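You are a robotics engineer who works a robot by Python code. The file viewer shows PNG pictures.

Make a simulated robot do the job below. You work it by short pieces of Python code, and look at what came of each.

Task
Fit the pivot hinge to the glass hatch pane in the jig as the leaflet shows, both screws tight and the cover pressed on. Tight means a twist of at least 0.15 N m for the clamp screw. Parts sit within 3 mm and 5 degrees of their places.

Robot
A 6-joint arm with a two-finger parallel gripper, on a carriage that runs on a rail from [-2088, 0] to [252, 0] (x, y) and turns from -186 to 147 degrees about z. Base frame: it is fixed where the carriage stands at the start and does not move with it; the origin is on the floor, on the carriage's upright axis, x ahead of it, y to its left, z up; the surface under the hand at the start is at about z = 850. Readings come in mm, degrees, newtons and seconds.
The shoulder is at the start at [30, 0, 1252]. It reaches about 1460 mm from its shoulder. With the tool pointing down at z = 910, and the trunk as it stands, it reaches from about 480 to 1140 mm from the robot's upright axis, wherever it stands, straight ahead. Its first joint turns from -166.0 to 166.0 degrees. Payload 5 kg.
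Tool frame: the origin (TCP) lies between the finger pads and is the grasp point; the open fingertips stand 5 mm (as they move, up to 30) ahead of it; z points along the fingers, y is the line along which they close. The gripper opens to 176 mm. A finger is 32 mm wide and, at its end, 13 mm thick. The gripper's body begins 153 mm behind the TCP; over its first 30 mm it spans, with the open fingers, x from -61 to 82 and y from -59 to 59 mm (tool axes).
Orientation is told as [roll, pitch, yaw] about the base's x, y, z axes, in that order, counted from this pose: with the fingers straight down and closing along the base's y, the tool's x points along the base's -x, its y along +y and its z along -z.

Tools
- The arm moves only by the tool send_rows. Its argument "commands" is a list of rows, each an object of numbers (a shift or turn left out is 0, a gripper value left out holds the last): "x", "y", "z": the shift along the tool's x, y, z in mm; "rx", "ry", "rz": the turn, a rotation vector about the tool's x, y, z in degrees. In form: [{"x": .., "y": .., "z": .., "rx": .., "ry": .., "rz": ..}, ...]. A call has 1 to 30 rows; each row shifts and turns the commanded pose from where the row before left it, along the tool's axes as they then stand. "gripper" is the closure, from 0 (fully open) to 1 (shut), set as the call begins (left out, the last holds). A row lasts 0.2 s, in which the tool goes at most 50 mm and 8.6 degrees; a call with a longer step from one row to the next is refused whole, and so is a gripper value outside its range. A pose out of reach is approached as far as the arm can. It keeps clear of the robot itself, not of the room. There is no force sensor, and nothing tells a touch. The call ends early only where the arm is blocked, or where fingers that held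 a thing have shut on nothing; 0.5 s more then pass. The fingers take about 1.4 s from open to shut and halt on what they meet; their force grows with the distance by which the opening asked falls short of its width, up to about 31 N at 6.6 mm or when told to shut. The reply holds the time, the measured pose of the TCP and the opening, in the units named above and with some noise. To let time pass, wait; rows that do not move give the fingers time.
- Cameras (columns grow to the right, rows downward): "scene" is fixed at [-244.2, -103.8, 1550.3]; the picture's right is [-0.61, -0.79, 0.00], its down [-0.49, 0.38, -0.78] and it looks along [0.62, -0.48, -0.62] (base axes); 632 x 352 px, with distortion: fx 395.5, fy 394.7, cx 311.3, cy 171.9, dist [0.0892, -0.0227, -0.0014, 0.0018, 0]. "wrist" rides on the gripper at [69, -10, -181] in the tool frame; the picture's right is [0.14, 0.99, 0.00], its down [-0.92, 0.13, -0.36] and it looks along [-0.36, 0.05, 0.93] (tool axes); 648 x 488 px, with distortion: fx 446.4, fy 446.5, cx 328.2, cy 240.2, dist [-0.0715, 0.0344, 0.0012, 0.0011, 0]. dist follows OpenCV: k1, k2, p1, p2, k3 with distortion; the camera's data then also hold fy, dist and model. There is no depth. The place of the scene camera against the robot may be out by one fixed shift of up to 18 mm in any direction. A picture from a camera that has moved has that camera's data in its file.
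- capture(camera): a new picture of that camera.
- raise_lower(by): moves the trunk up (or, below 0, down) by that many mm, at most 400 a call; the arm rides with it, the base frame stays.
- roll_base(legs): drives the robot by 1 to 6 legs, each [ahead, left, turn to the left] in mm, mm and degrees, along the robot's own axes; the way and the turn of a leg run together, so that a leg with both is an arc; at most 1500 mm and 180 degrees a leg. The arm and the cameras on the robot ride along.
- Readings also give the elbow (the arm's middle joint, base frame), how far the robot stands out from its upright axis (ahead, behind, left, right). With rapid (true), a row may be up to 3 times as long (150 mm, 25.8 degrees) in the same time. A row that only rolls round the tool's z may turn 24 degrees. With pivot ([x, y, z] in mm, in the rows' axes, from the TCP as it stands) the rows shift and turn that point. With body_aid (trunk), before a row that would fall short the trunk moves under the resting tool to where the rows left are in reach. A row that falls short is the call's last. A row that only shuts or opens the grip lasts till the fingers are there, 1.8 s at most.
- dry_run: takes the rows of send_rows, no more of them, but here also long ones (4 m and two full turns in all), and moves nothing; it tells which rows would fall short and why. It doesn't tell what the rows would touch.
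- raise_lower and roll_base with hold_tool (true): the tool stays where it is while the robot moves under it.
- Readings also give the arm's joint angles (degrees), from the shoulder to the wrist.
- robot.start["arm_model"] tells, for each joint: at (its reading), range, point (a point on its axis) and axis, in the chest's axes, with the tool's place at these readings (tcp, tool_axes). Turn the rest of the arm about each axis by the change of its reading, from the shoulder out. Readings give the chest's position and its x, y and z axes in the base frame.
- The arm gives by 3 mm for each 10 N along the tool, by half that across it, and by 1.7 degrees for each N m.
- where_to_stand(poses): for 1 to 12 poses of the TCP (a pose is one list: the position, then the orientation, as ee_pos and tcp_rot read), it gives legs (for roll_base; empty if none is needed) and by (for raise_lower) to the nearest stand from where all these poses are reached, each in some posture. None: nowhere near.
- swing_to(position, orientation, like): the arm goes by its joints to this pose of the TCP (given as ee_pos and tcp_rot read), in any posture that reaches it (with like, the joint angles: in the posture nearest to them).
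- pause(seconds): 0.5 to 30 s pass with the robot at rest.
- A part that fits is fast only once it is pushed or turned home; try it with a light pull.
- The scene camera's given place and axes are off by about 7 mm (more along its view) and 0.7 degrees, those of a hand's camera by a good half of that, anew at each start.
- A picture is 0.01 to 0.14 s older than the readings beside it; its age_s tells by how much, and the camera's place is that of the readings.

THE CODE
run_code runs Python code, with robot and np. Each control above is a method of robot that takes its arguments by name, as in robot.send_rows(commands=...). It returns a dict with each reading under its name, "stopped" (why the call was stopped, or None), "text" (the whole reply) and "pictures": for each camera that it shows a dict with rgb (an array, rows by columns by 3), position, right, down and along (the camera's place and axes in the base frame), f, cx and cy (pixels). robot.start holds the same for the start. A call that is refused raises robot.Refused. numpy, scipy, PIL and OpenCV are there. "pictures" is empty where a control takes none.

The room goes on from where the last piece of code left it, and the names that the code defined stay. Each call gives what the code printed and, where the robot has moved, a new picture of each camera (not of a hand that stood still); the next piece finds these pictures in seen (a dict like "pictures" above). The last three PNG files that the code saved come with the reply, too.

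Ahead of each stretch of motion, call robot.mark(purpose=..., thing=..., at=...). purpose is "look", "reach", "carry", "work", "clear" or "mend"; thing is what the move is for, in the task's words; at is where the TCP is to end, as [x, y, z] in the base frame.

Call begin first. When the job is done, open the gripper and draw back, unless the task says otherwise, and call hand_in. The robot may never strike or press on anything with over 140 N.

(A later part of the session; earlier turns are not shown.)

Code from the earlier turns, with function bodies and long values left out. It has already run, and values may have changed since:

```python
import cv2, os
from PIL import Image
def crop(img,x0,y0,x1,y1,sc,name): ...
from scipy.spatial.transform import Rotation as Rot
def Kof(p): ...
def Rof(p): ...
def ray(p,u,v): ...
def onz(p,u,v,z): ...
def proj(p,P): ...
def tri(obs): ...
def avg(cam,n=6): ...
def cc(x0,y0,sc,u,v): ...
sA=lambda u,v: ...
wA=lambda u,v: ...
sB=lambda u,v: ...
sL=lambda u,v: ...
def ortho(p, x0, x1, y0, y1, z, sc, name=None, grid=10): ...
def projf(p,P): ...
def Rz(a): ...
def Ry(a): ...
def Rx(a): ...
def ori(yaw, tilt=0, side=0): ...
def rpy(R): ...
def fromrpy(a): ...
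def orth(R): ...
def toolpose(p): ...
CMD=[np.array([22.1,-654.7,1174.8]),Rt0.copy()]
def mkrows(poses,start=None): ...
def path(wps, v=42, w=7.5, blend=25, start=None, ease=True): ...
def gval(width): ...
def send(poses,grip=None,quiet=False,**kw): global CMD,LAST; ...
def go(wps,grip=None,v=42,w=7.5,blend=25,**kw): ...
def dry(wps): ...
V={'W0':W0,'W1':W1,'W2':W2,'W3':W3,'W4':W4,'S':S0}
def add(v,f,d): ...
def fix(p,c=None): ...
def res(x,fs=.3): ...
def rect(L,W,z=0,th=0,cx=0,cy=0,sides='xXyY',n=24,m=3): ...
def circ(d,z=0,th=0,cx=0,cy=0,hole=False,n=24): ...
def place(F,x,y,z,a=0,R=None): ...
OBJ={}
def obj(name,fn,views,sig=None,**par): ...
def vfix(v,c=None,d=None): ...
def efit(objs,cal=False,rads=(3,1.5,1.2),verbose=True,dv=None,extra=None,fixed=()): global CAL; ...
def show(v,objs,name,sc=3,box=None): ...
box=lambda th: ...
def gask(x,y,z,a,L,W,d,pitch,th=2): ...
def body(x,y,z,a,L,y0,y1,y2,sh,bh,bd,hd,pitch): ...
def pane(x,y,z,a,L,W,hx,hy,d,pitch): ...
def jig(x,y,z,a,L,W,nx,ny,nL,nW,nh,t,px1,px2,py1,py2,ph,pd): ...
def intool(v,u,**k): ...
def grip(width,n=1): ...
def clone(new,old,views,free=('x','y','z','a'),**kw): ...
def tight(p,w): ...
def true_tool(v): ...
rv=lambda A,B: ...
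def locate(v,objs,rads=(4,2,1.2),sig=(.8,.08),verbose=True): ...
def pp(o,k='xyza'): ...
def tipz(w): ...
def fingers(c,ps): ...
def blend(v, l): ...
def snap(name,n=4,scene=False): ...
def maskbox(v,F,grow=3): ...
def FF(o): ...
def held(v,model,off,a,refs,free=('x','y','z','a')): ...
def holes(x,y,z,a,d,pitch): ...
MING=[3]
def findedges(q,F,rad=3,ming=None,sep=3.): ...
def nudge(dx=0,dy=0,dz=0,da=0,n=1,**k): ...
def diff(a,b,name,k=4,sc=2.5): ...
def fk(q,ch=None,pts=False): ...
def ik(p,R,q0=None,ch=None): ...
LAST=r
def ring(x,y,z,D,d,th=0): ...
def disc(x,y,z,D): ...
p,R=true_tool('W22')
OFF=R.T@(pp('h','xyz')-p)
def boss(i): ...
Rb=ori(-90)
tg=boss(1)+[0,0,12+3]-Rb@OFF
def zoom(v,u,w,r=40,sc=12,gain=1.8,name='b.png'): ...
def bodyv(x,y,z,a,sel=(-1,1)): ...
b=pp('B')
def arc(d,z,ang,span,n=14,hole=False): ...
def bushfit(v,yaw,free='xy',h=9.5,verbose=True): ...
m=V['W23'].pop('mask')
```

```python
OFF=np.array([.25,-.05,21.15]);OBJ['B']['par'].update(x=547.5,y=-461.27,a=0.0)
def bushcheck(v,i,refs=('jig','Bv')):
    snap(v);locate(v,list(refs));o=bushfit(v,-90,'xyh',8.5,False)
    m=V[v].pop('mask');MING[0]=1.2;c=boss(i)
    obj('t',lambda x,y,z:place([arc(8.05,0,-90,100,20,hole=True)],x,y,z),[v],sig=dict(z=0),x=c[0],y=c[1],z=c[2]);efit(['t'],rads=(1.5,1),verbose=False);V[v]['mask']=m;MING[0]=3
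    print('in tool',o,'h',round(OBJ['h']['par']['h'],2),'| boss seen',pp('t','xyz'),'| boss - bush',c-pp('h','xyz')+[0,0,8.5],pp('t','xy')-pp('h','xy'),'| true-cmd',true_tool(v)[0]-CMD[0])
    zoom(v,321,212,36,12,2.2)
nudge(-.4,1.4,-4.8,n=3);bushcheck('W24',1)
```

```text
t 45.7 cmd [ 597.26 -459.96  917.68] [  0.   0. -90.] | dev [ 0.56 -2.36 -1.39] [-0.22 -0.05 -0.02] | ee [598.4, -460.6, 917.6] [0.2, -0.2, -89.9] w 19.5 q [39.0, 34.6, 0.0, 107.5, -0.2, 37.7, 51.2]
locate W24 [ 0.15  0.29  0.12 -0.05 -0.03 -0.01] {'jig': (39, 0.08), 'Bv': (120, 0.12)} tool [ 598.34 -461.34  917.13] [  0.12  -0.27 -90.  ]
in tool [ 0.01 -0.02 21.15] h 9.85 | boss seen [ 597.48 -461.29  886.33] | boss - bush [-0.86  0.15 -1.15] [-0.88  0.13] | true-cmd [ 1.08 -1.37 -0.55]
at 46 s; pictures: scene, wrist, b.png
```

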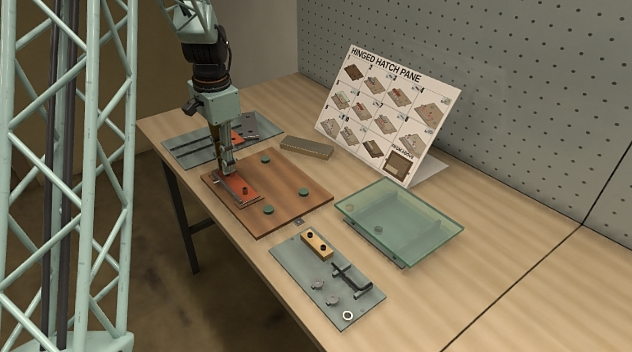

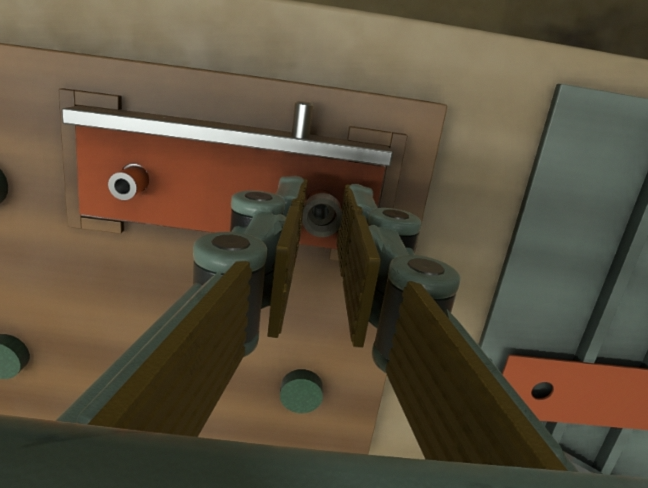

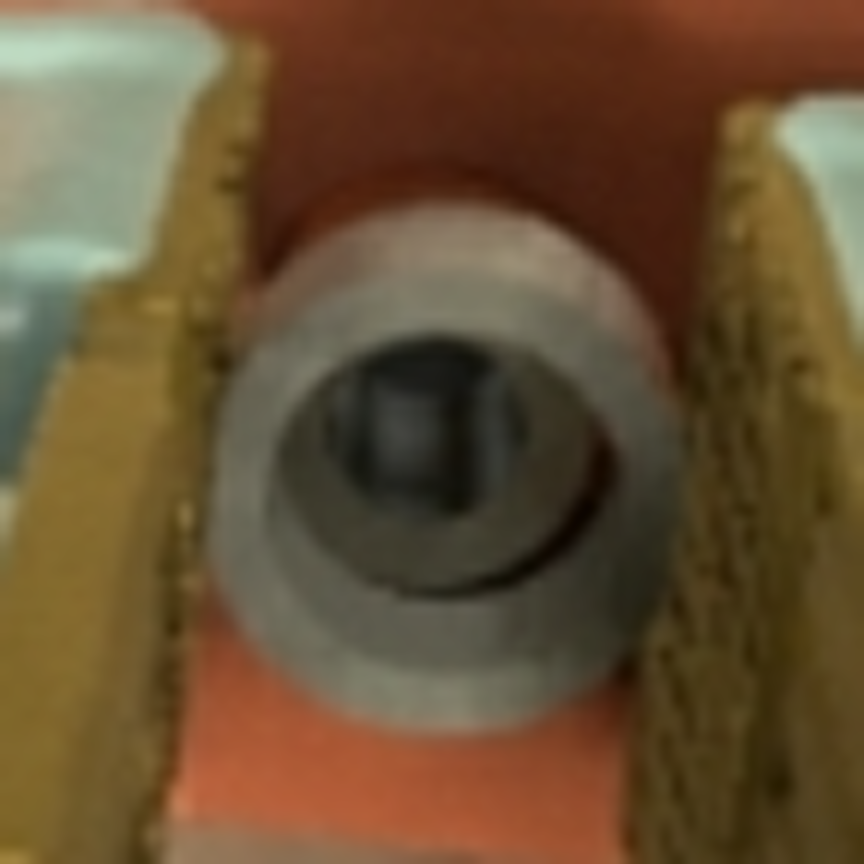

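```python
nudge(-.85,0,-1.2,n=1);bushcheck('W25',1)
```

```text
t 46.2 cmd [ 596.41 -459.96  916.48] [  0.   0. -90.] | dev [ 0.59 -3.19 -0.06] [-0.32 -0.11 -0.12] | ee [597.2, -461.8, 916.1] [0.2, -0.2, -89.9] w 19.5 q [39.1, 34.6, 0.0, 107.7, -0.1, 37.5, 51.1]
locate W25 [-0.51  0.8  -0.11  0.01 -0.04  0.04] {'jig': (38, 0.07), 'Bv': (120, 0.12)} tool [ 596.77 -461.63  916.14] [  0.18  -0.27 -90.01]
in tool [ 0.01 -0.02 21.15] h 10.06 | boss seen [ 597.62 -461.38  886.33] | boss - bush [ 0.69  0.46 -0.16] [0.81 0.35] | true-cmd [ 0.36 -1.67 -0.34]
at 46 s; pictures: scene, wrist, b.png
```

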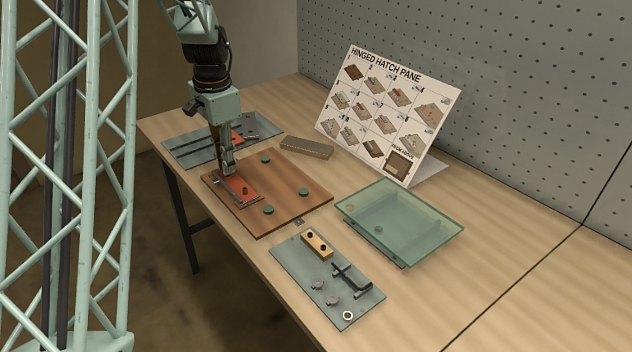

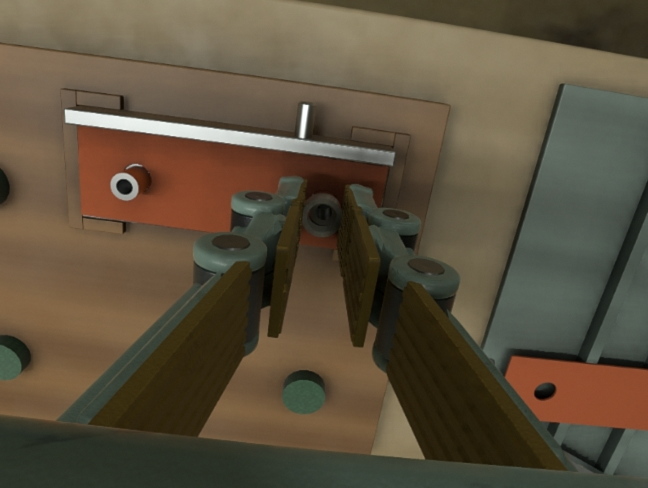

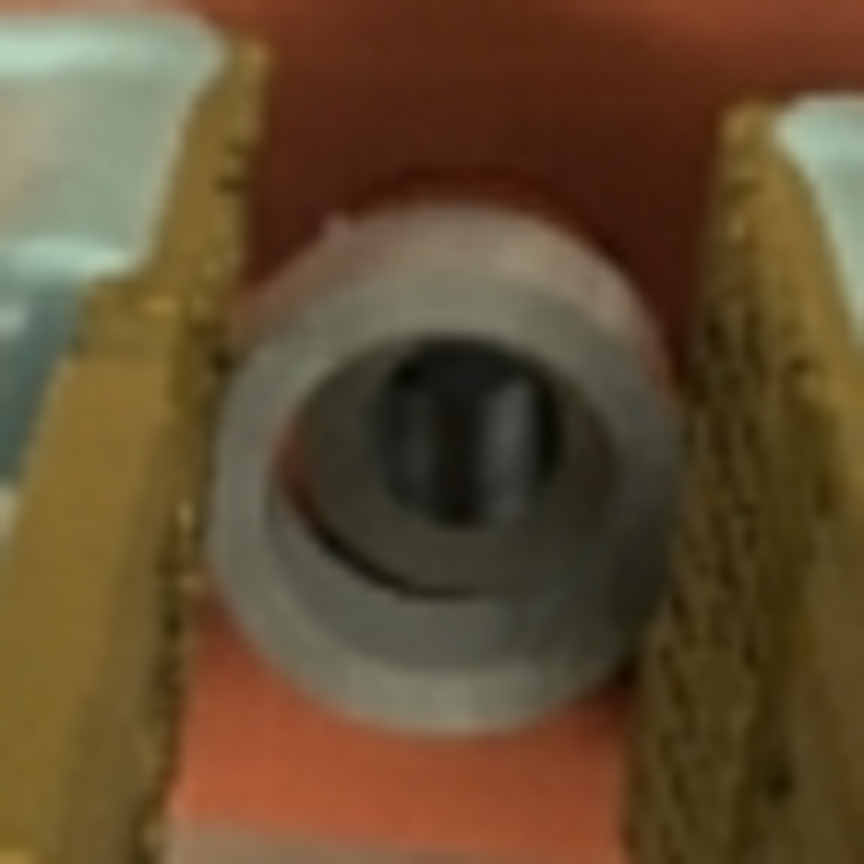

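```python
nudge(.6,.2,-1.0,n=4);bushcheck('W26',1)
```

```text
t 47.1 cmd [ 597.01 -459.76  915.48] [  0.   0. -90.] | dev [ 0.75 -1.23  0.78] [-0.27 -0.11 -0.08] | ee [597.4, -459.9, 915.5] [0.2, -0.2, -89.9] w 19.5 q [39.0, 34.6, 0.0, 107.6, -0.2, 37.6, 51.3]
locate W26 [-0.07  0.03  0.36 -0.05  0.    0.02] {'jig': (37, 0.07), 'Bv': (120, 0.13)} tool [ 597.51 -460.59  916.3 ] [  0.14  -0.3  -90.01]
in tool [ 0.06 -0.04 21.15] h 10.0 | boss seen [ 597.54 -461.35  886.33] | boss - bush [-0.02 -0.63 -0.32] [ 0.02 -0.71] | true-cmd [ 0.51 -0.82  0.82]
at 47 s; pictures: scene, wrist, b.png
```

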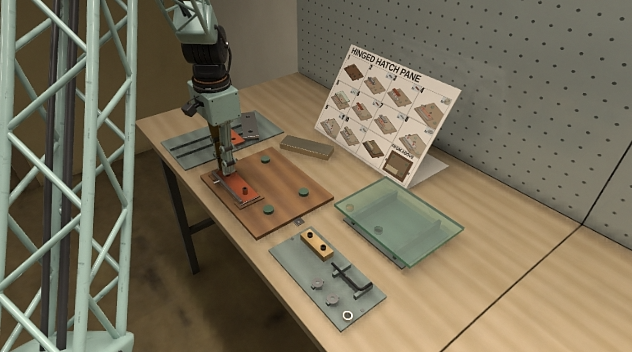

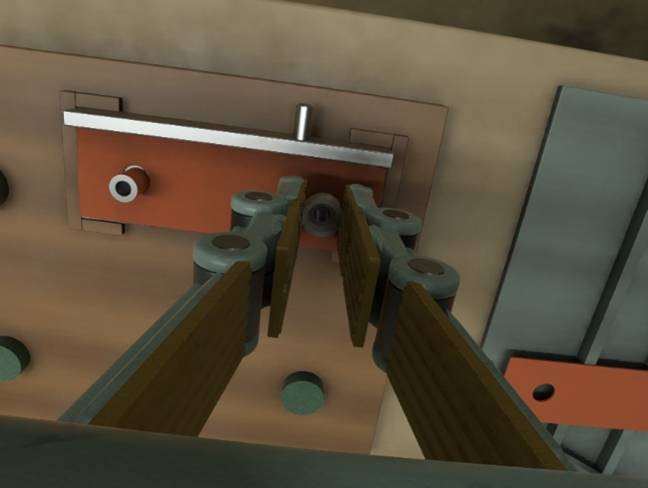

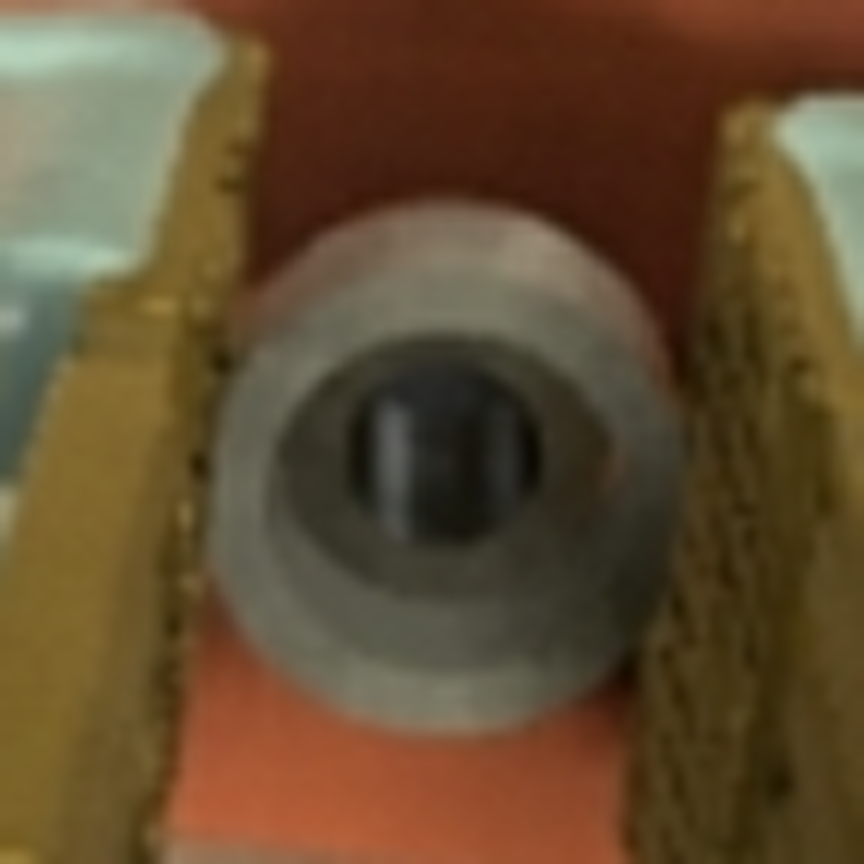

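```python
np.set_printoptions(precision=3)
for vs,ch in((['W12','W13','W14','W15','W16','W17','W18'],np.array([0,.7,1252.2])),(['W23','W24','W25','W26'],np.array([0,.7,1084.2]))):
    for v in vs:
        l=V[v]['log'];qc,_=ik(l[0],l[1],l[7],ch);qt,_=ik(*true_tool(v),l[7],ch);I=[0,1,3,4,5,6]
        print(v,'cmd',qc[I],'true',qt[I],'read',np.array(l[7])[I],'t-c',(qt-qc)[I])
np.set_printoptions(precision=2)
print(open('now.json').read()[:1500])
```

```text
W12 cmd [ 41.815  46.782 114.972  -0.001  18.246  48.583] true [ 41.748  46.783 115.069  -0.471  18.061  48.975] read [ 41.8  46.8 115.1  -0.1  18.2  48.6] t-c [-0.068  0.     0.097 -0.47  -0.185  0.392]
W13 cmd [ 41.772  46.938 114.916  -0.001  18.146  48.917] true [ 41.79   46.997 114.93   -0.419  18.011  49.409] read [ 41.8  47.  115.   -0.1  18.   49.1] t-c [ 0.018  0.059  0.014 -0.418 -0.136  0.492]
W14 cmd [ 41.738  47.025 114.96   -0.001  18.015  48.87 ] true [ 41.877  47.11  114.943   0.049  17.877  48.816] read [ 41.8  47.1 115.   -0.1  17.9  49.1] t-c [ 0.139  0.085 -0.017  0.05  -0.138 -0.055]
W15 cmd [ 41.693  47.014 114.999  -0.001  17.987  48.816] true [ 41.76   47.109 115.007  -0.234  17.737  49.254] read [ 41.7  47.1 115.   -0.1  17.8  49.2] t-c [ 0.067  0.095  0.008 -0.233 -0.251  0.439]
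W16 cmd [ 41.718  47.17  115.034  -0.001  17.796  48.691] true [ 41.758  47.167 115.148  -0.198  17.509  49.195] read [ 41.7  47.2 115.2  -0.1  17.6  49.2] t-c [ 0.04  -0.003  0.114 -0.198 -0.287  0.504]
W17 cmd [ 41.738  48.276 114.91   -0.001  16.814  48.671] true [ 41.828  48.221 115.05    0.013  16.61   48.843] read [ 41.7  48.3 115.1   0.   16.6  48.9] t-c [ 0.09  -0.055  0.14   0.014 -0.204  0.172]
W18 cmd [ 41.738  48.276 114.91   -0.001  16.814  48.671] true [ 41.835  48.347 114.958   0.177  16.578  48.679] read [ 41.8  48.4 115.    0.2  16.6  48.7] t-c [ 0.097  0.071  0.049  0.178 -0.236  0.009]
W23 cmd [ 39.142  34.325 107.11   -0.001  38.565  50.857] true [ 39.19   34.316 107.218  -0.122  38.138  50.932] read [ 39.1  34.3 107.2  -0.1  38.2  51. ] t-c [ 0.047 -0.009  0.108 -0.121 -0.428  0.075]
W24 cmd [ 39.077  34.56  107.426  -0.001  38.014  50.922] true [ 39.048  34.606 107.418  -0.214  37.714  51.117] read [ 39.   34.6 107.5  -0.2  37.7  51.2] t-c [-0.029  0.047 -0.008 -0.213 -0.301  0.195]
W25 cmd [ 39.119  34.597 107.554  -0.001  37.849  50.88 ] true [ 39.157  34.591 107.629  -0.165  37.471  50.985] read [ 39.1  34.6 107.7  -0.1  37.5  51.1] t-c [ 0.038 -0.006  0.075 -0.163 -0.378  0.105]
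W26 cmd [ 39.077  34.682 107.538  -0.001  37.779  50.922] true [ 39.034  34.58  107.625  -0.249  37.499  51.172] read [ 39.   34.6 107.6  -0.2  37.6  51.3] t-c [-0.044 -0.102  0.086 -0.247 -0.28   0.25 ]
{"scene": "pics/263_scene", "wrist": "pics/263_wrist"}
at 47 s; pictures: none, as the robot has not moved
```

```python
rad=lambda p:(np.array([p[0]-30,p[1],0])/np.hypot(p[0]-30,p[1]))
def wristnudge(dx,dy,dz=0,n=2):
    # shift the fingertips by swinging the hand about the wrist centre
    p,R=CMD;c=p-333*R[:,2];L=362.;w=np.cross(R[:,2],[dx,dy,0])/L;out=[]
    for i in range(1,n+1):
        Q=Rot.from_rotvec(w*i/n).as_matrix();out.append((c+Q@(p-c)+[0,0,dz*i/n],Q@R))
    return send(out)
wristnudge(0,-.6,0,3);bushcheck('W27',1)
```

```text
t 47.9 cmd [ 597.01 -460.32  915.48] [  0.    -0.09 -90.  ] | dev [ 1.01 -0.95 -1.27] [-0.14 -0.06  0.04] | ee [597.5, -461.1, 914.6] [0.2, -0.2, -89.9] w 19.5 q [39.0, 34.7, 0.0, 107.7, -0.2, 37.5, 51.2]
locate W27 [-0.34  0.66  0.63 -0.05 -0.03 -0.07] {'jig': (37, 0.06), 'Bv': (120, 0.11)} tool [ 597.45 -460.69  915.09] [  0.13  -0.28 -90.01]
in tool [ 0.04 -0.04 21.15] h 10.27 | boss seen [ 597.57 -461.44  886.33] | boss - bush [ 0.05 -0.51  0.88] [ 0.12 -0.69] | true-cmd [ 0.44 -0.38 -0.38]
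at 48 s; pictures: scene, wrist, b.png
```

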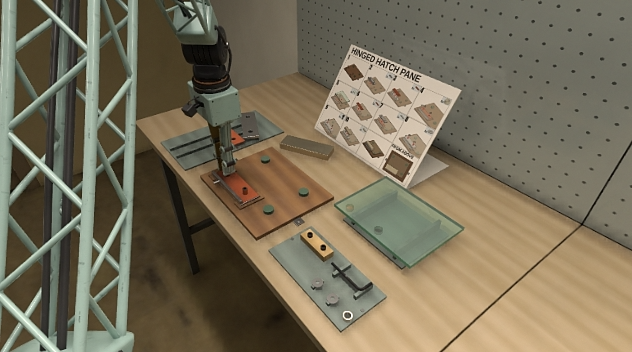

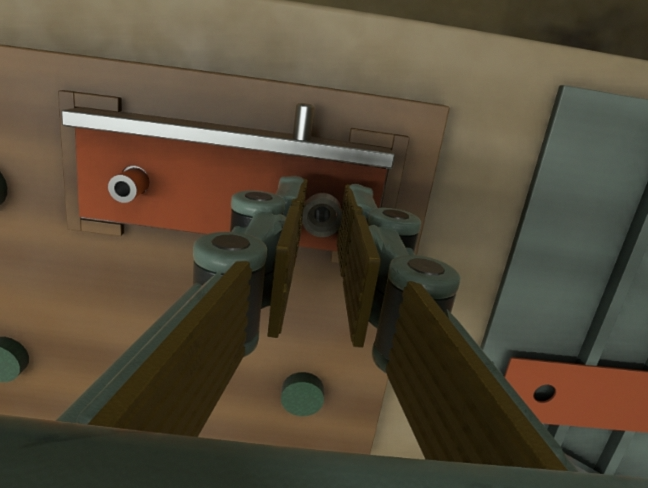

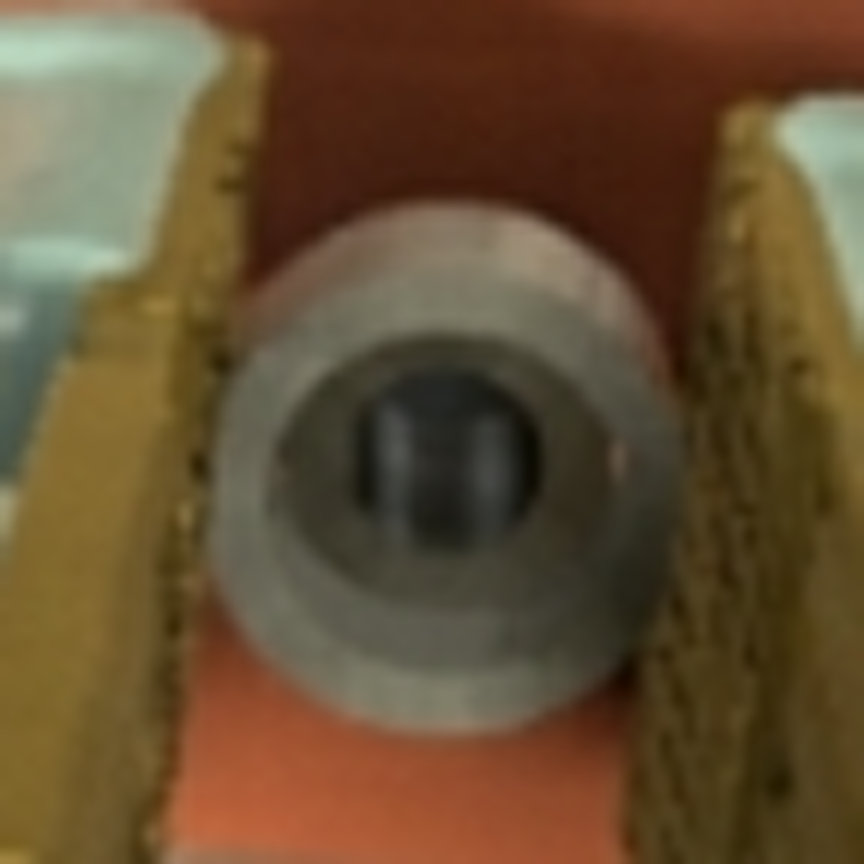

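```python
nudge(0,-.1,-4,n=3);bushcheck('W28',1)
```

```text
t 48.6 cmd [ 597.01 -460.42  911.48] [  0.    -0.09 -90.  ] | dev [ 0.41 -1.87  0.77] [-0.18 -0.03 -0.07] | ee [597.5, -460.8, 911.8] [0.1, -0.2, -89.9] w 19.5 q [39.1, 34.9, 0.0, 107.7, -0.2, 37.2, 51.1]
locate W28 [-0.61  0.06 -0.03 -0.01 -0.04 -0.01] {'jig': (37, 0.07), 'Bv': (120, 0.12)} tool [ 596.97 -461.51  912.01] [  0.09  -0.26 -90.02]
in tool [ 0.04 -0.01 21.15] h 10.15 | boss seen [ 597.68 -461.35  886.33] | boss - bush [0.51 0.3  3.97] [0.69 0.22] | true-cmd [-0.04 -1.1   0.53]
at 49 s; pictures: scene, wrist, b.png
```

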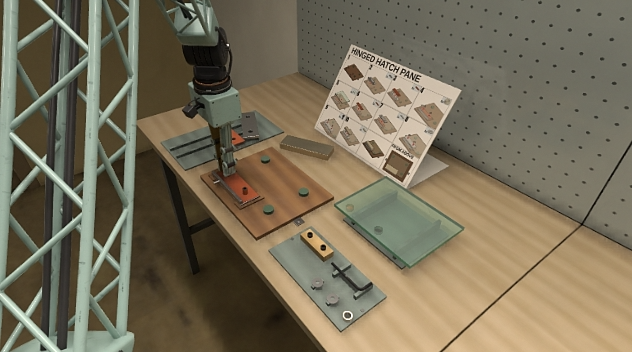

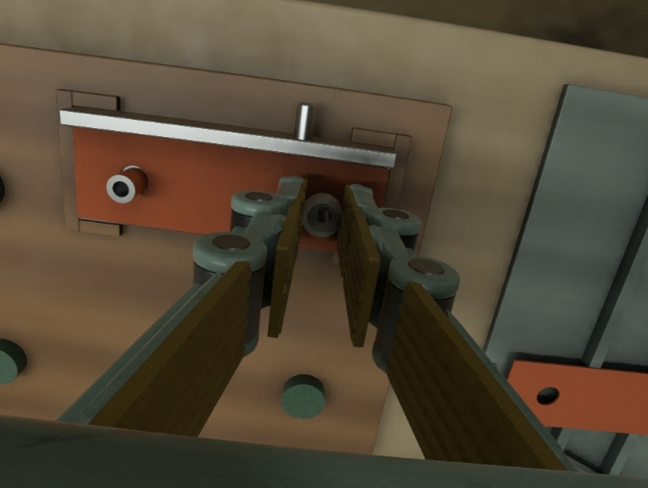

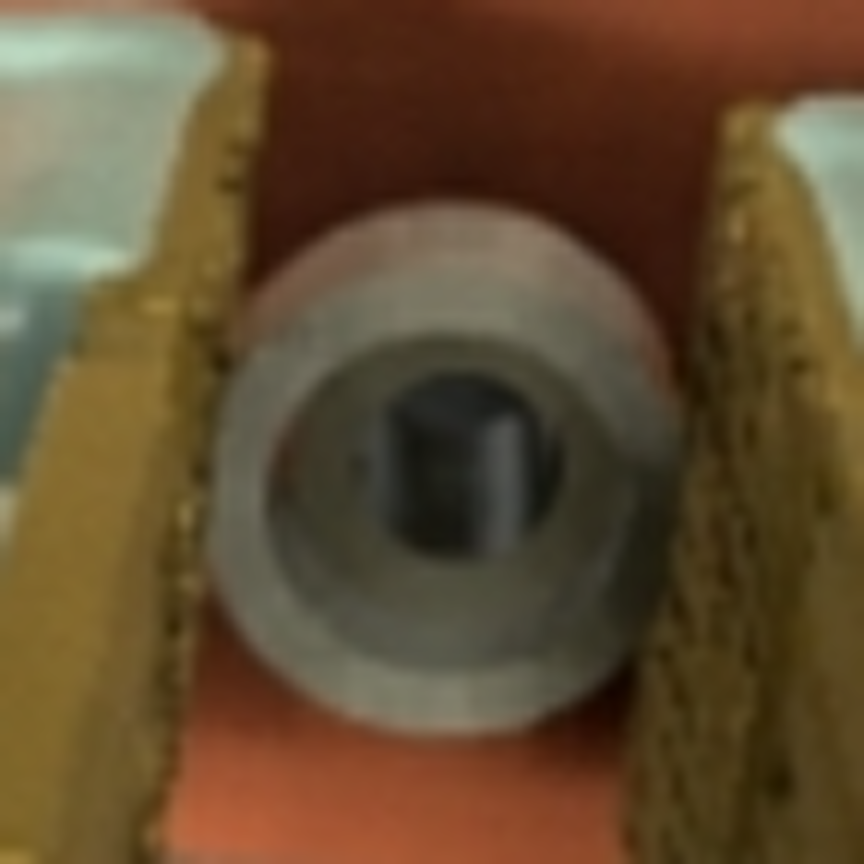

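```python
r=go([([597.1,-460.3,899.5],None)],v=6)
def quick(v,refs=('jig','Bv')):
    snap(v);locate(v,list(refs));print('true-cmd',true_tool(v)[0]-CMD[0])
quick('W29');zoom('W29',321,212,36,12,2.2);
```

```text
t 50.0 cmd [ 597.1 -460.3  899.5] [  0.    -0.09 -90.  ] | dev [-0.03 -1.15  1.78] [-0.2  -0.09 -0.02] | ee [597.0, -461.3, 901.1] [0.2, -0.2, -89.9] w 19.5 q [39.1, 35.7, 0.0, 108.0, -0.2, 36.1, 51.1]
locate W29 [-0.27 -0.09 -0.51  0.02 -0.03 -0.02] {'jig': (32, 0.07), 'Bv': (120, 0.11)} tool [ 596.84 -461.4   900.66] [  0.16  -0.24 -90.  ]
true-cmd [-0.26 -1.1   1.16]
at 50 s; pictures: scene, wrist, b.png
```

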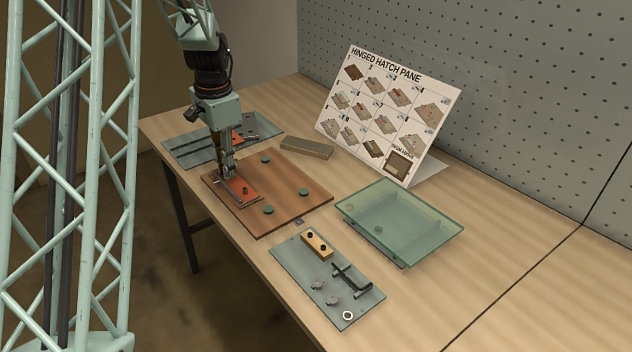

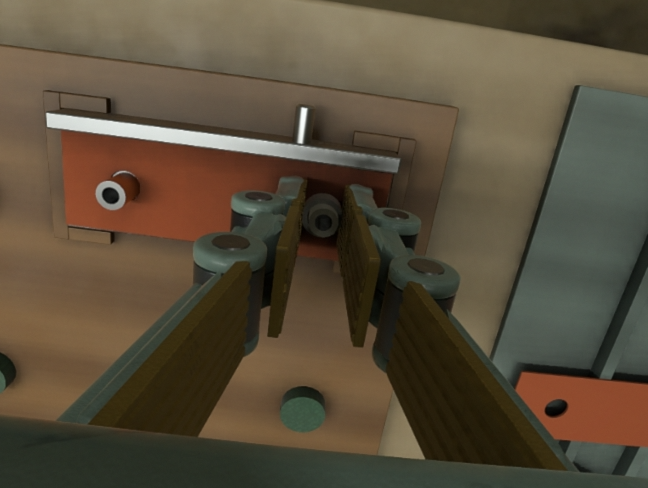

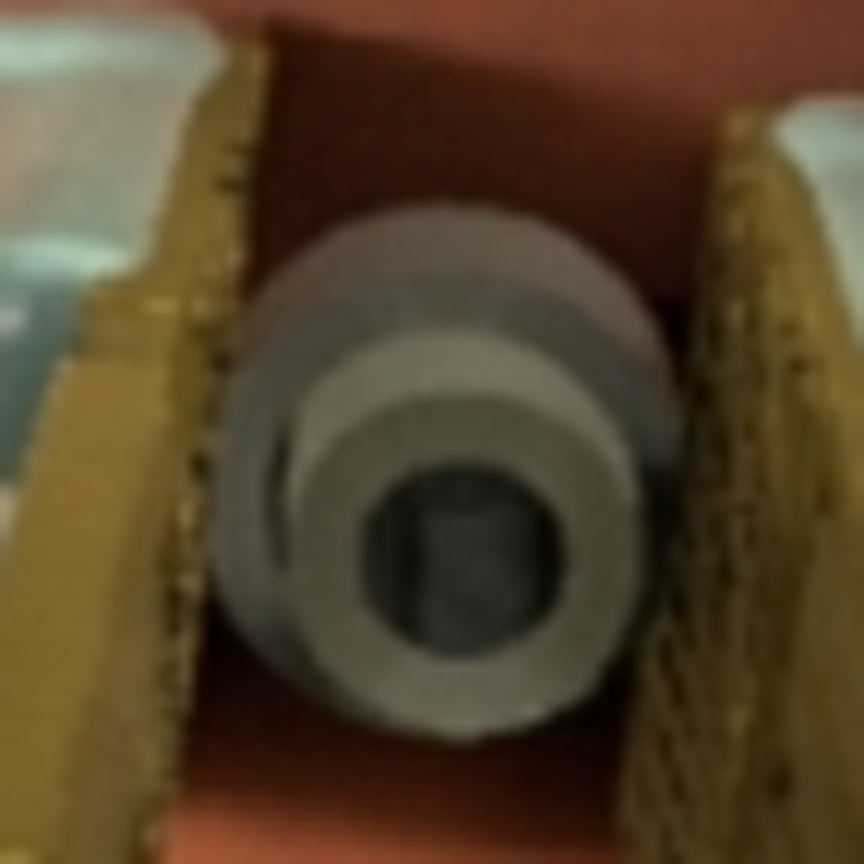

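```python
robot.mark(purpose='clear',thing='bush',at=[597,-460,950])
grip(29);quick('W30');zoom('W30',321,212,36,12,2.2)
robot.mark(purpose='reach',thing='second bush',at=[55,-436,884.5])
wp=[([597,-460.3,960],None),([200,-462,950],None),([54.8,-435.8,935],None),([54.8,-435.8,903],None)]
dry(wp+[([54.8,-435.8,884],None)])
r=go(wp,blend=22)
quick('W31',['wa1','wa2','bu1','tray1'])
```

```text
t 50.6 cmd [ 597.1 -460.3  899.5] [  0.    -0.09 -90.  ] | dev [ 0.05 -1.1   1.35] [-0.18 -0.06 -0.02] | ee [597.0, -461.3, 900.6] [0.1, -0.2, -89.9] w 29.0 q [39.1, 35.7, 0.0, 108.0, -0.2, 36.2, 51.1]
locate W30 [-0.29 -0.06 -0.53  0.03 -0.02 -0.01] {'jig': (34, 0.09), 'Bv': (120, 0.11)} tool [ 596.85 -461.33  900.17] [  0.1   -0.23 -90.  ]
true-cmd [-0.25 -1.03  0.67]
every row is in reach
t 55.3 cmd [  54.8 -435.8  903. ] [  0.    -0.09 -90.  ] | dev [ 1.65 -1.65  0.35] [-0.1  -0.05 -0.09] | ee [54.8, -435.9, 904.1] [0.1, -0.2, -89.9] w 28.5 q [86.7, 20.4, 0.0, 144.3, 0.0, 15.2, 3.3]
locate W31 [ 0.07 -0.73 -0.29  0.03  0.03 -0.02] {'wa1': 0, 'wa2': (54, 0.07), 'bu1': (53, 0.1), 'tray1': (53, 0.41)} tool [  55.57 -437.31  903.4 ] [  0.03  -0.17 -90.05]
true-cmd [ 0.77 -1.51  0.4 ]
at 55 s; pictures: scene, wrist, b.png
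```

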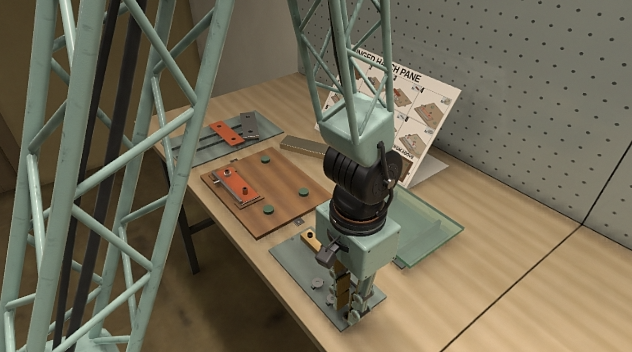

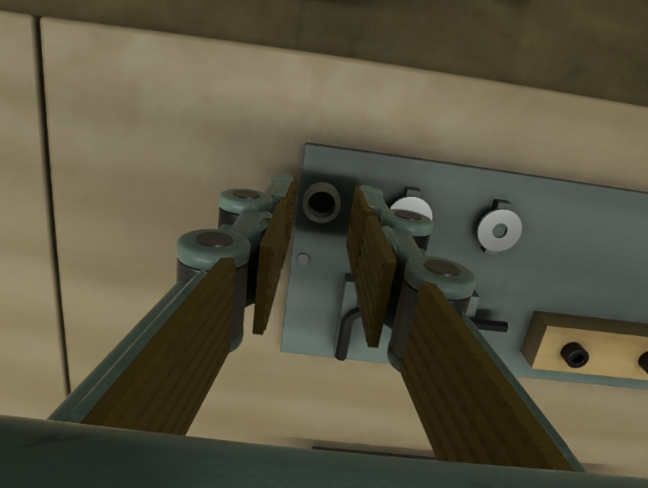

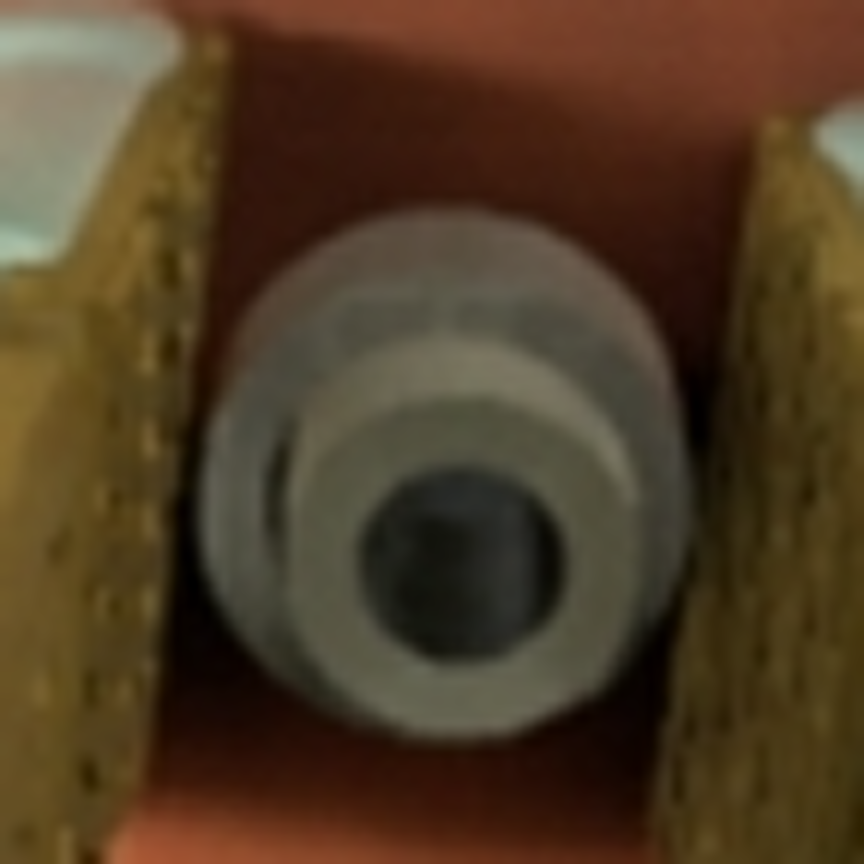

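```python
r=go([([54.6,-435.2,884.2],None)],v=12)
r=grip(13)
quick('W32',['blk','wa2','tray1']);p,R=true_tool('W32');OFF=R.T@(pp('bu1','xyz')-p);OFF[1]=0
OFF=bushfit('W32',-90,'xyDdh',8.5);print(OFF)
assert 16<LAST['grip_width']<24
robot.mark(purpose='carry',thing='second bush',at=[497.5,-461.3,900])
Rb=ori(-90);tg=boss(-1)+[0,0,8.5+2.2]-Rb@OFF+[-.3,1.2,0];print(tg)
r=go([([54.8,-435.8,935],None),([200,-462,950],None),([tg[0],tg[1],950],Rb),(tg,None)],blend=22)
obj('Bv',lambda x,y,z,a:bodyv(x,y,z,a,(1,)),[],**dict(zip('xyza',pp('B'))))
bushcheck('W33',-1)
```

```text
t 56.1 cmd [  54.6 -435.2  884.2] [  0.    -0.09 -90.  ] | dev [-0.33  0.27  0.68] [-0.03 -0.11 -0.06] | ee [53.7, -435.2, 886.3] [0.2, -0.1, -89.9] w 28.5 q [86.8, 22.5, 0.0, 145.1, 0.3, 12.3, 2.9]
t 57.2 cmd [  54.6 -435.2  884.2] [  0.    -0.09 -90.  ] | dev [-0.03  0.24  0.36] [-0.01 -0.19 -0.1 ] | ee [54.0, -435.3, 886.0] [0.3, -0.1, -90.0] w 18.3 q [86.8, 22.5, 0.0, 145.1, 0.7, 12.2, 2.5]
locate W32 [ 0.86 -0.86 -1.69  0.03 -0.1  -0.08] {'blk': (46, 0.08), 'wa2': (60, 0.07), 'tray1': (34, 0.53)} tool [  55.38 -435.9   883.58] [  0.32  -0.07 -90.15]
true-cmd [ 0.78 -0.7  -0.62]
h {'x': 55.49, 'y': -436.02, 'z': 863.51, 'D': 19.9, 'd': 14.38, 'h': 9.17} {'W32': (56, 0.06)}
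[-0.09 -0.01 20.07]
[ 497.21 -459.98  917.1 ]
t 60.7 cmd [ 497.21 -459.98  917.1 ] [  0.   0. -90.] | dev [ 0.56 -2.44 -0.59] [-0.22 -0.17 -0.06] | ee [496.8, -459.8, 917.3] [0.3, -0.1, -90.0] w 18.3 q [44.6, 30.2, 0.0, 117.5, 0.1, 32.1, 45.4]
locate W33 [ 0.56 -0.11  0.11  0.01 -0.03 -0.03] {'jig': (54, 0.1), 'Bv': (119, 0.16)} tool [ 497.89 -461.17  917.  ] [  0.24  -0.17 -90.07]
in tool [-0.22 -0.02 20.07] h 9.82 | boss seen [ 497.39 -461.38  886.33] | boss - bush [-0.45  0.18 -2.11] [-0.56  0.07] | true-cmd [ 0.68 -1.2  -0.09]
at 61 s; pictures: scene, wrist, b.png
```

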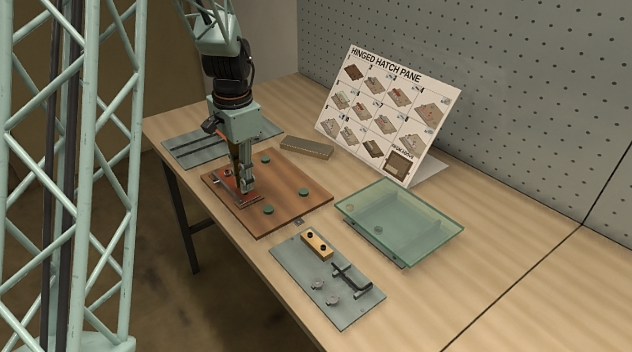

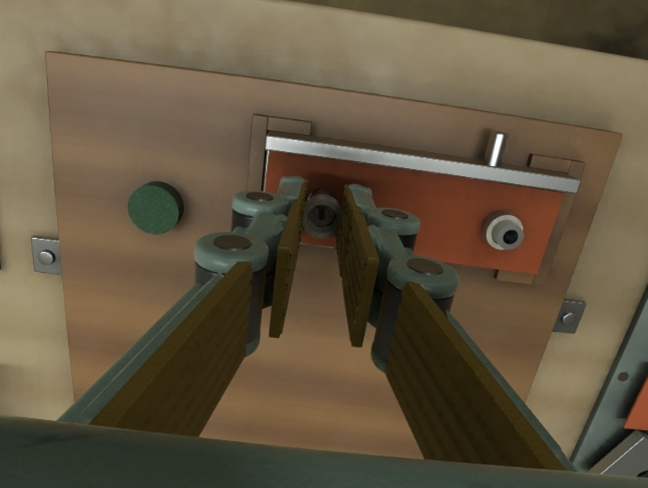

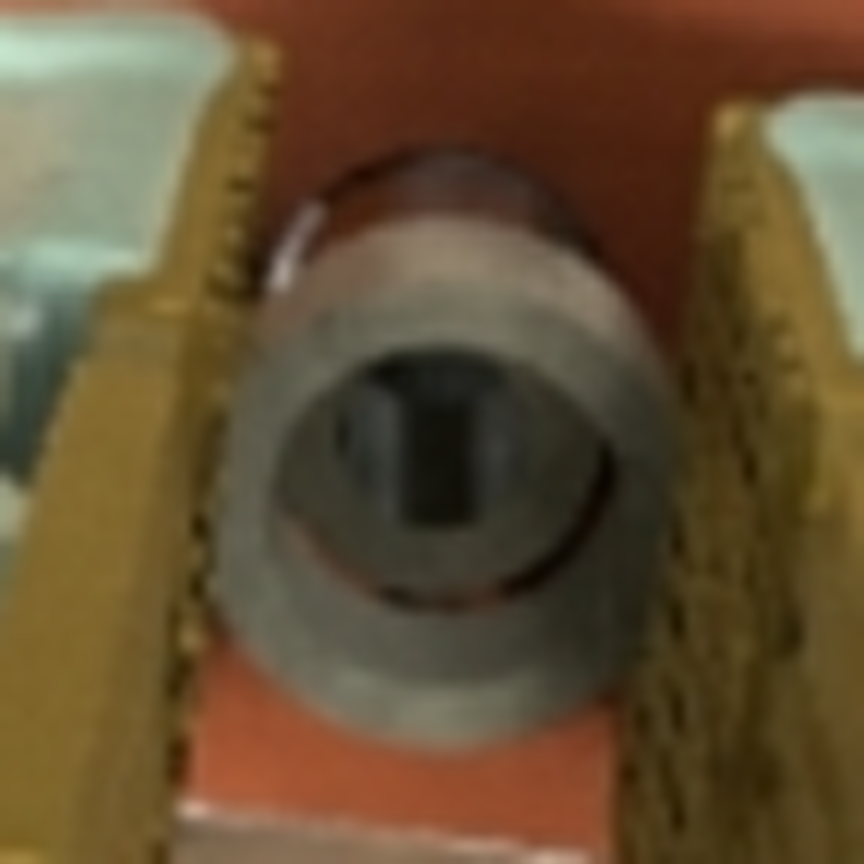

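```python
nudge(-.4,.05,-4.5,n=4);bushcheck('W34',-1)
```

```text
t 61.6 cmd [ 496.81 -459.93  912.6 ] [  0.   0. -90.] | dev [ 2.29 -2.26  1.41] [-0.21 -0.26 -0.09] | ee [497.4, -461.1, 914.0] [0.2, -0.1, -90.0] w 18.3 q [44.6, 30.5, 0.0, 117.5, 0.0, 31.8, 45.5]
locate W34 [-0.32  0.52 -0.28  0.02  0.05  0.01] {'jig': (54, 0.1), 'Bv': (119, 0.15)} tool [ 497.78 -461.07  913.69] [  0.19  -0.16 -90.05]
in tool [-0.16 -0.07 20.07] h 9.79 | boss seen [ 497.51 -461.36  886.33] | boss - bush [-0.27  0.01  1.2 ] [-0.26 -0.08] | true-cmd [ 0.97 -1.14  1.1 ]
at 62 s; pictures: scene, wrist, b.png
```

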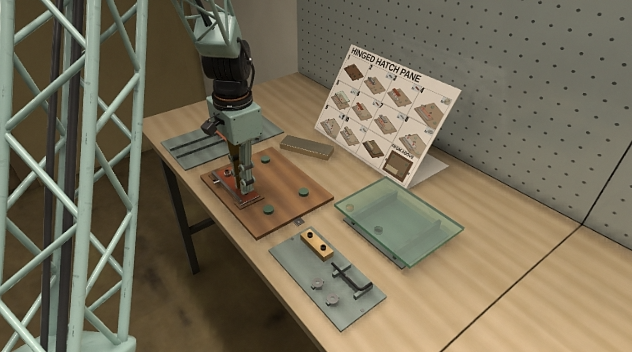

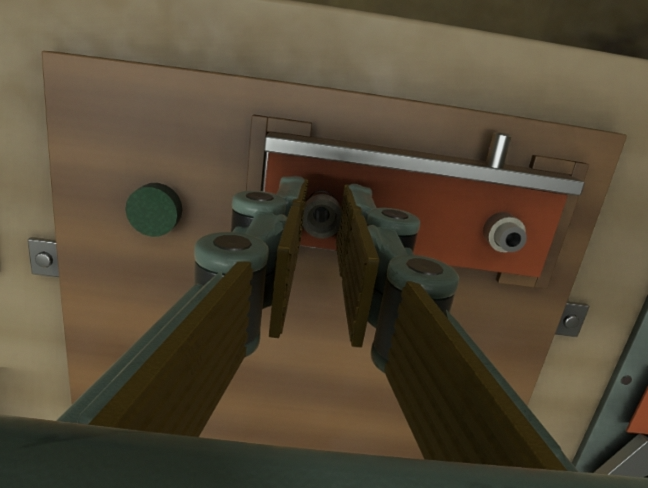

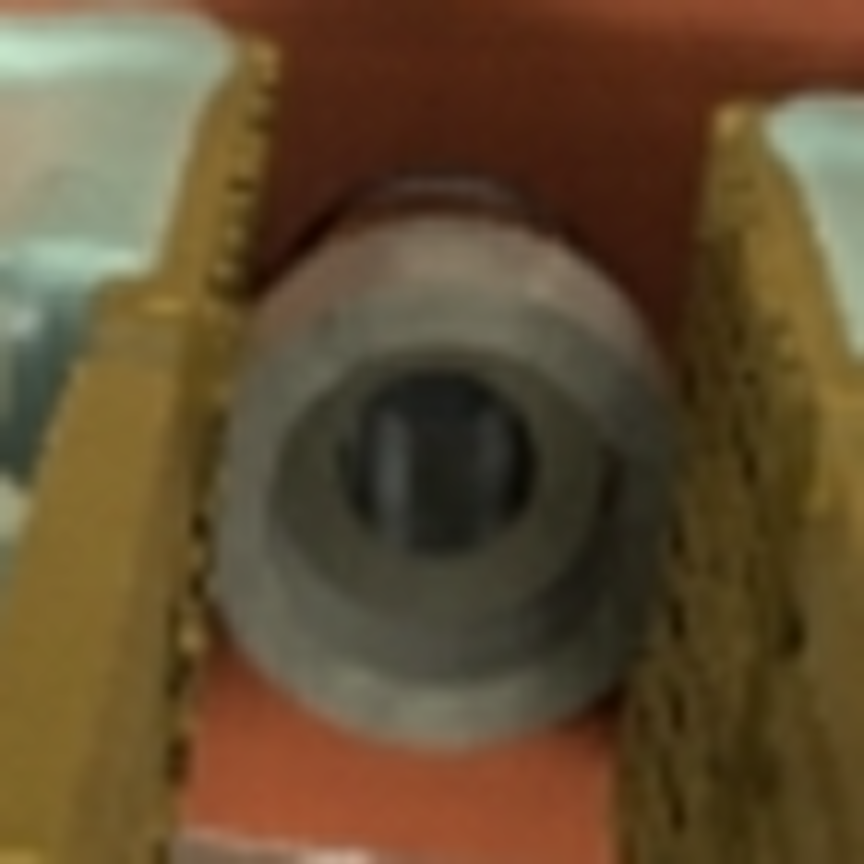

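```python
r=nudge(-.5,0,-4,n=2)
if LAST['ee_pos'][2]-CMD[0][2]<2.5:
    r=go([([496.2,-459.9,898.0],None)],v=6)
quick('W35');zoom('W35',321,212,36,12,2.2);
```

```text
t 62.3 cmd [ 496.31 -459.93  908.6 ] [  0.   0. -90.] | dev [ 0.42 -0.57 -1.36] [-0.08 -0.21 -0.18] | ee [496.7, -460.7, 908.5] [0.3, -0.1, -90.0] w 18.3 q [44.7, 30.8, 0.0, 117.8, 0.1, 31.2, 45.3]
t 63.1 cmd [ 496.2 -459.9  898. ] [  0.   0. -90.] | dev [ 0.97 -2.74  1.98] [-0.19 -0.22 -0.09] | ee [496.2, -459.9, 900.1] [0.3, -0.1, -90.0] w 18.3 q [44.7, 31.4, 0.0, 118.0, 0.0, 30.3, 45.4]
locate W35 [-0.04  0.11  0.96  0.01 -0.01  0.02] {'jig': (53, 0.14), 'Bv': (120, 0.15)} tool [ 496.71 -461.12  900.99] [  0.25  -0.15 -90.04]
true-cmd [ 0.51 -1.22  2.99]
at 63 s; pictures: scene, wrist, b.png
```

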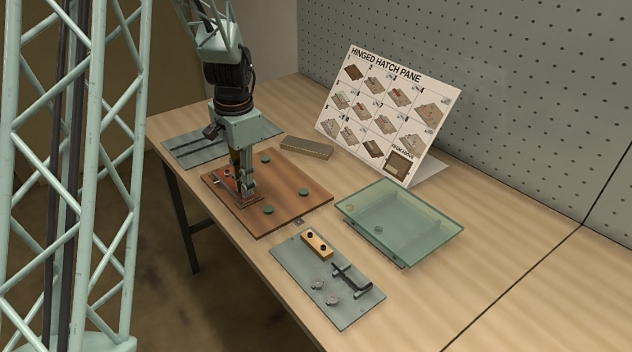

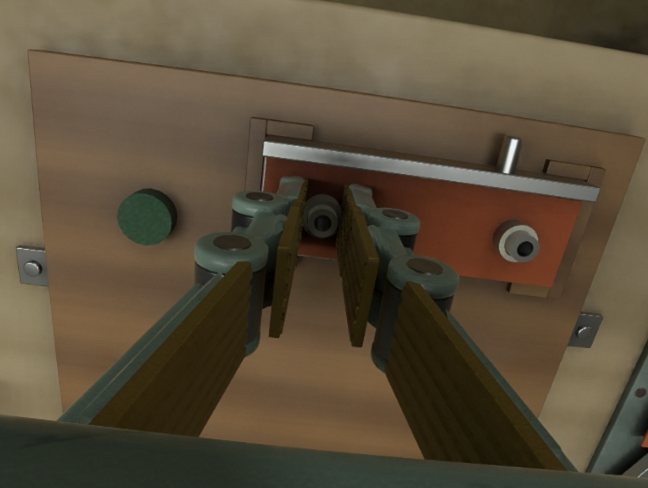

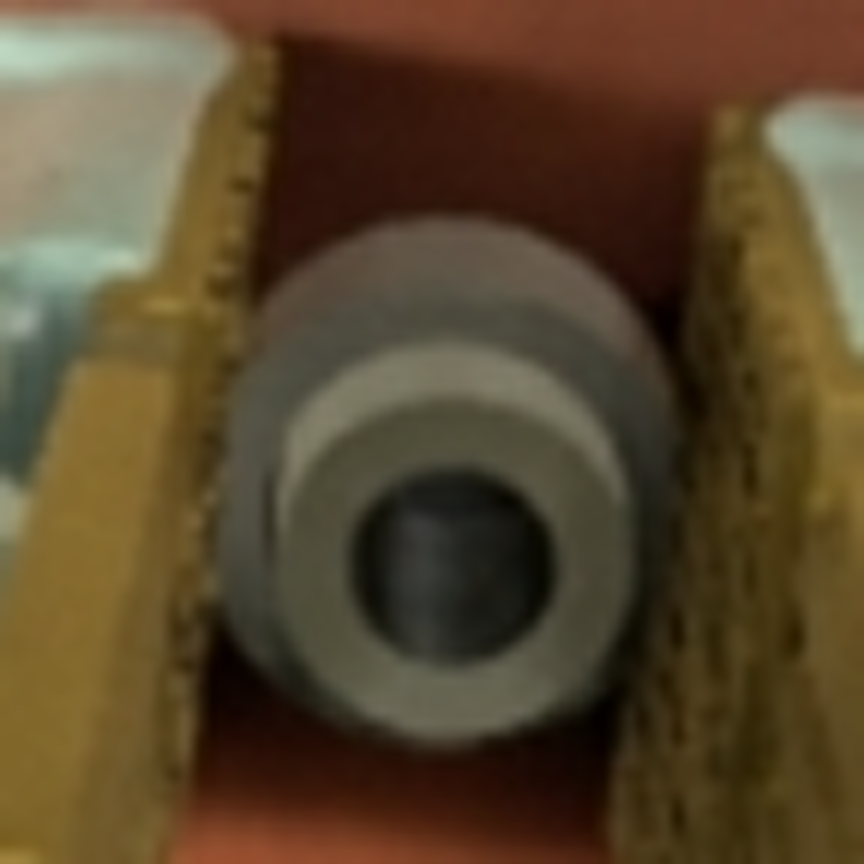

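```python
robot.mark(purpose='clear',thing='second bush',at=[496,-460,960])
nudge(0,0,2,grip=gval(27),n=2);quick('W36');V['SW36']=avg('scene',6)
# pane thickness from the hole's rims and from the edges
def pn(z,zb,y): return place([arc(20.8,z-894,90,70,20,True),arc(20.8,zb-894,-90,70,20,True),arc(20.8,z-894,-90,60,20,True),arc(20.8,zb-894,90,60,20,True)],165.4,y,894)
MING[0]=1.2
obj('ph',pn,['W20'],sig=dict(y=0),z=894,zb=884.5,y=-632.0);efit(['ph'],rads=(2,1));show('W20',['ph'],'a.png',14)
obj('seam',lambda x,z,a:place([rect(0.,560,0,0,sides='x',n=160)],x,-650,z,a),['W0'],x=-100,z=850,a=0)
MING[0]=3
print('seam',[onz(vfix('W0'),*u,850) for u in[(300,16),(500,48)]],[onz(vfix('W31'),*u,850) for u in[(40,50),(62,330)]])
print('table edge',[onz(vfix('W0'),*u,850) for u in[(600,63),(470,460)]],[onz(vfix('W31'),*u,850) for u in[(45,17),(640,105)]],[onz(vfix('W20'),*cc(0,0,2.5,*u),850) for u in[(805,2),(1610,497)]],[onz(vfix('W4'),*cc(0,0,2.5,*u),850) for u in[(1155,2),(908,1130)]])
for v,uv in[('W20',(194,779)),('W20',(198,769)),('W20',(810,1031)),('W20',(810,1021)),('W20',(268,829)),('W20',(294,839)),('W20',(706,1007)),('W20',(728,1015)),('W21',(74,788)),('W21',(77,775)),('W21',(155,848)),('W21',(183,864))]:
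    print(v,uv,onz(vfix(v),*cc(0,0,2.5,*uv),853),onz(vfix(v),*cc(0,0,2.5,*uv),850))
def stretch(im): 
    g=im.astype(float);return np.clip((g-np.median(g,(0,1)))*4+128,0,255).astype(np.uint8)
Image.fromarray(np.hstack([stretch(ortho(vfix(v),40,130,-800,-600,884.5,6,None,10)) for v in('W0','W1','S')])).save('b.png')
for uv in[(368,484),(505,487)]: print(intool('W5',cc(0,0,2.5,*uv),x=16))
for uv in[(194,597),(388,600)]: print(intool('W5',cc(0,0,2.5,*uv),x=16))
for uv in[(527,428),(598,430)]: print(intool('W5',cc(0,0,2.5,*uv),x=16))
```

```text
t 63.9 cmd [ 496.2 -459.9  900. ] [  0.   0. -90.] | dev [ 1.35 -2.42  0.43] [-0.15 -0.21 -0.09] | ee [496.6, -459.5, 900.5] [0.2, -0.1, -90.0] w 26.6 q [44.6, 31.4, 0.0, 118.0, 0.1, 30.4, 45.4]
locate W36 [ 0.54  0.06  0.88  0.02  0.09 -0.01] {'jig': (50, 0.27), 'Bv': (119, 0.16)} tool [ 497.31 -460.78  901.31] [  0.12  -0.12 -90.07]
true-cmd [ 1.11 -0.88  1.31]
ph {'z': 894.55, 'zb': 884.55, 'y': -632.0} {'W20': (70, 0.09)}
seam [array([ -94.63, -694.27,  850.  ]), array([ -94.93, -478.63,  850.  ])] [array([ -95.4 , -378.56,  850.  ]), array([ -96.12, -543.43,  850.  ])]
table edge [array([ -97.56, -364.62,  850.  ]), array([ 480.74, -361.4 ,  850.  ])] [array([ -91.75, -362.92,  850.  ]), array([ 215.32, -362.47,  850.  ])] [array([ 136.91, -362.65,  850.  ]), array([ 382.55, -364.12,  850.  ])] [array([ 666.2 , -363.27,  850.  ]), array([1058.72, -362.45,  850.  ])]
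W20 (194, 779) [  73.92 -618.61  853.  ] [  73.06 -621.02  850.  ]
W20 (198, 769) [  74.04 -614.87  853.  ] [  73.18 -617.25  850.  ]
W20 (810, 1031) [ 272.25 -617.82  853.  ] [ 273.55 -620.23  850.  ]
W20 (810, 1021) [ 270.38 -614.26  853.  ] [ 271.66 -616.63  850.  ]
W20 (268, 829) [  98.   -624.71  853.  ] [  97.41 -627.2   850.  ]
W20 (294, 839) [ 105.85 -624.41  853.  ] [ 105.35 -626.89  850.  ]
W20 (706, 1007) [ 239.   -624.08  853.  ] [ 239.94 -626.55  850.  ]
W20 (728, 1015) [ 246.47 -623.79  853.  ] [ 247.49 -626.27  850.  ]
W21 (74, 788) [  74.61 -618.12  853.  ] [  73.6  -620.87  850.  ]
W21 (77, 775) [  74.04 -614.14  853.  ] [  73.03 -616.84  850.  ]
W21 (155, 848) [  97.97 -623.5   853.  ] [  97.27 -626.32  850.  ]
W21 (183, 864) [ 105.74 -624.07  853.  ] [ 105.14 -626.89  850.  ]
[ 16.   -67.37 -25.62]
[ 16.   -48.78 -18.39]
[ 16.   -68.83 -73.29]
[ 16.   -49.61 -67.5 ]
[ 16.   -54.68  20.84]
[ 16.   -42.33  26.52]
at 64 s; pictures: scene, wrist, a.png, b.png
```

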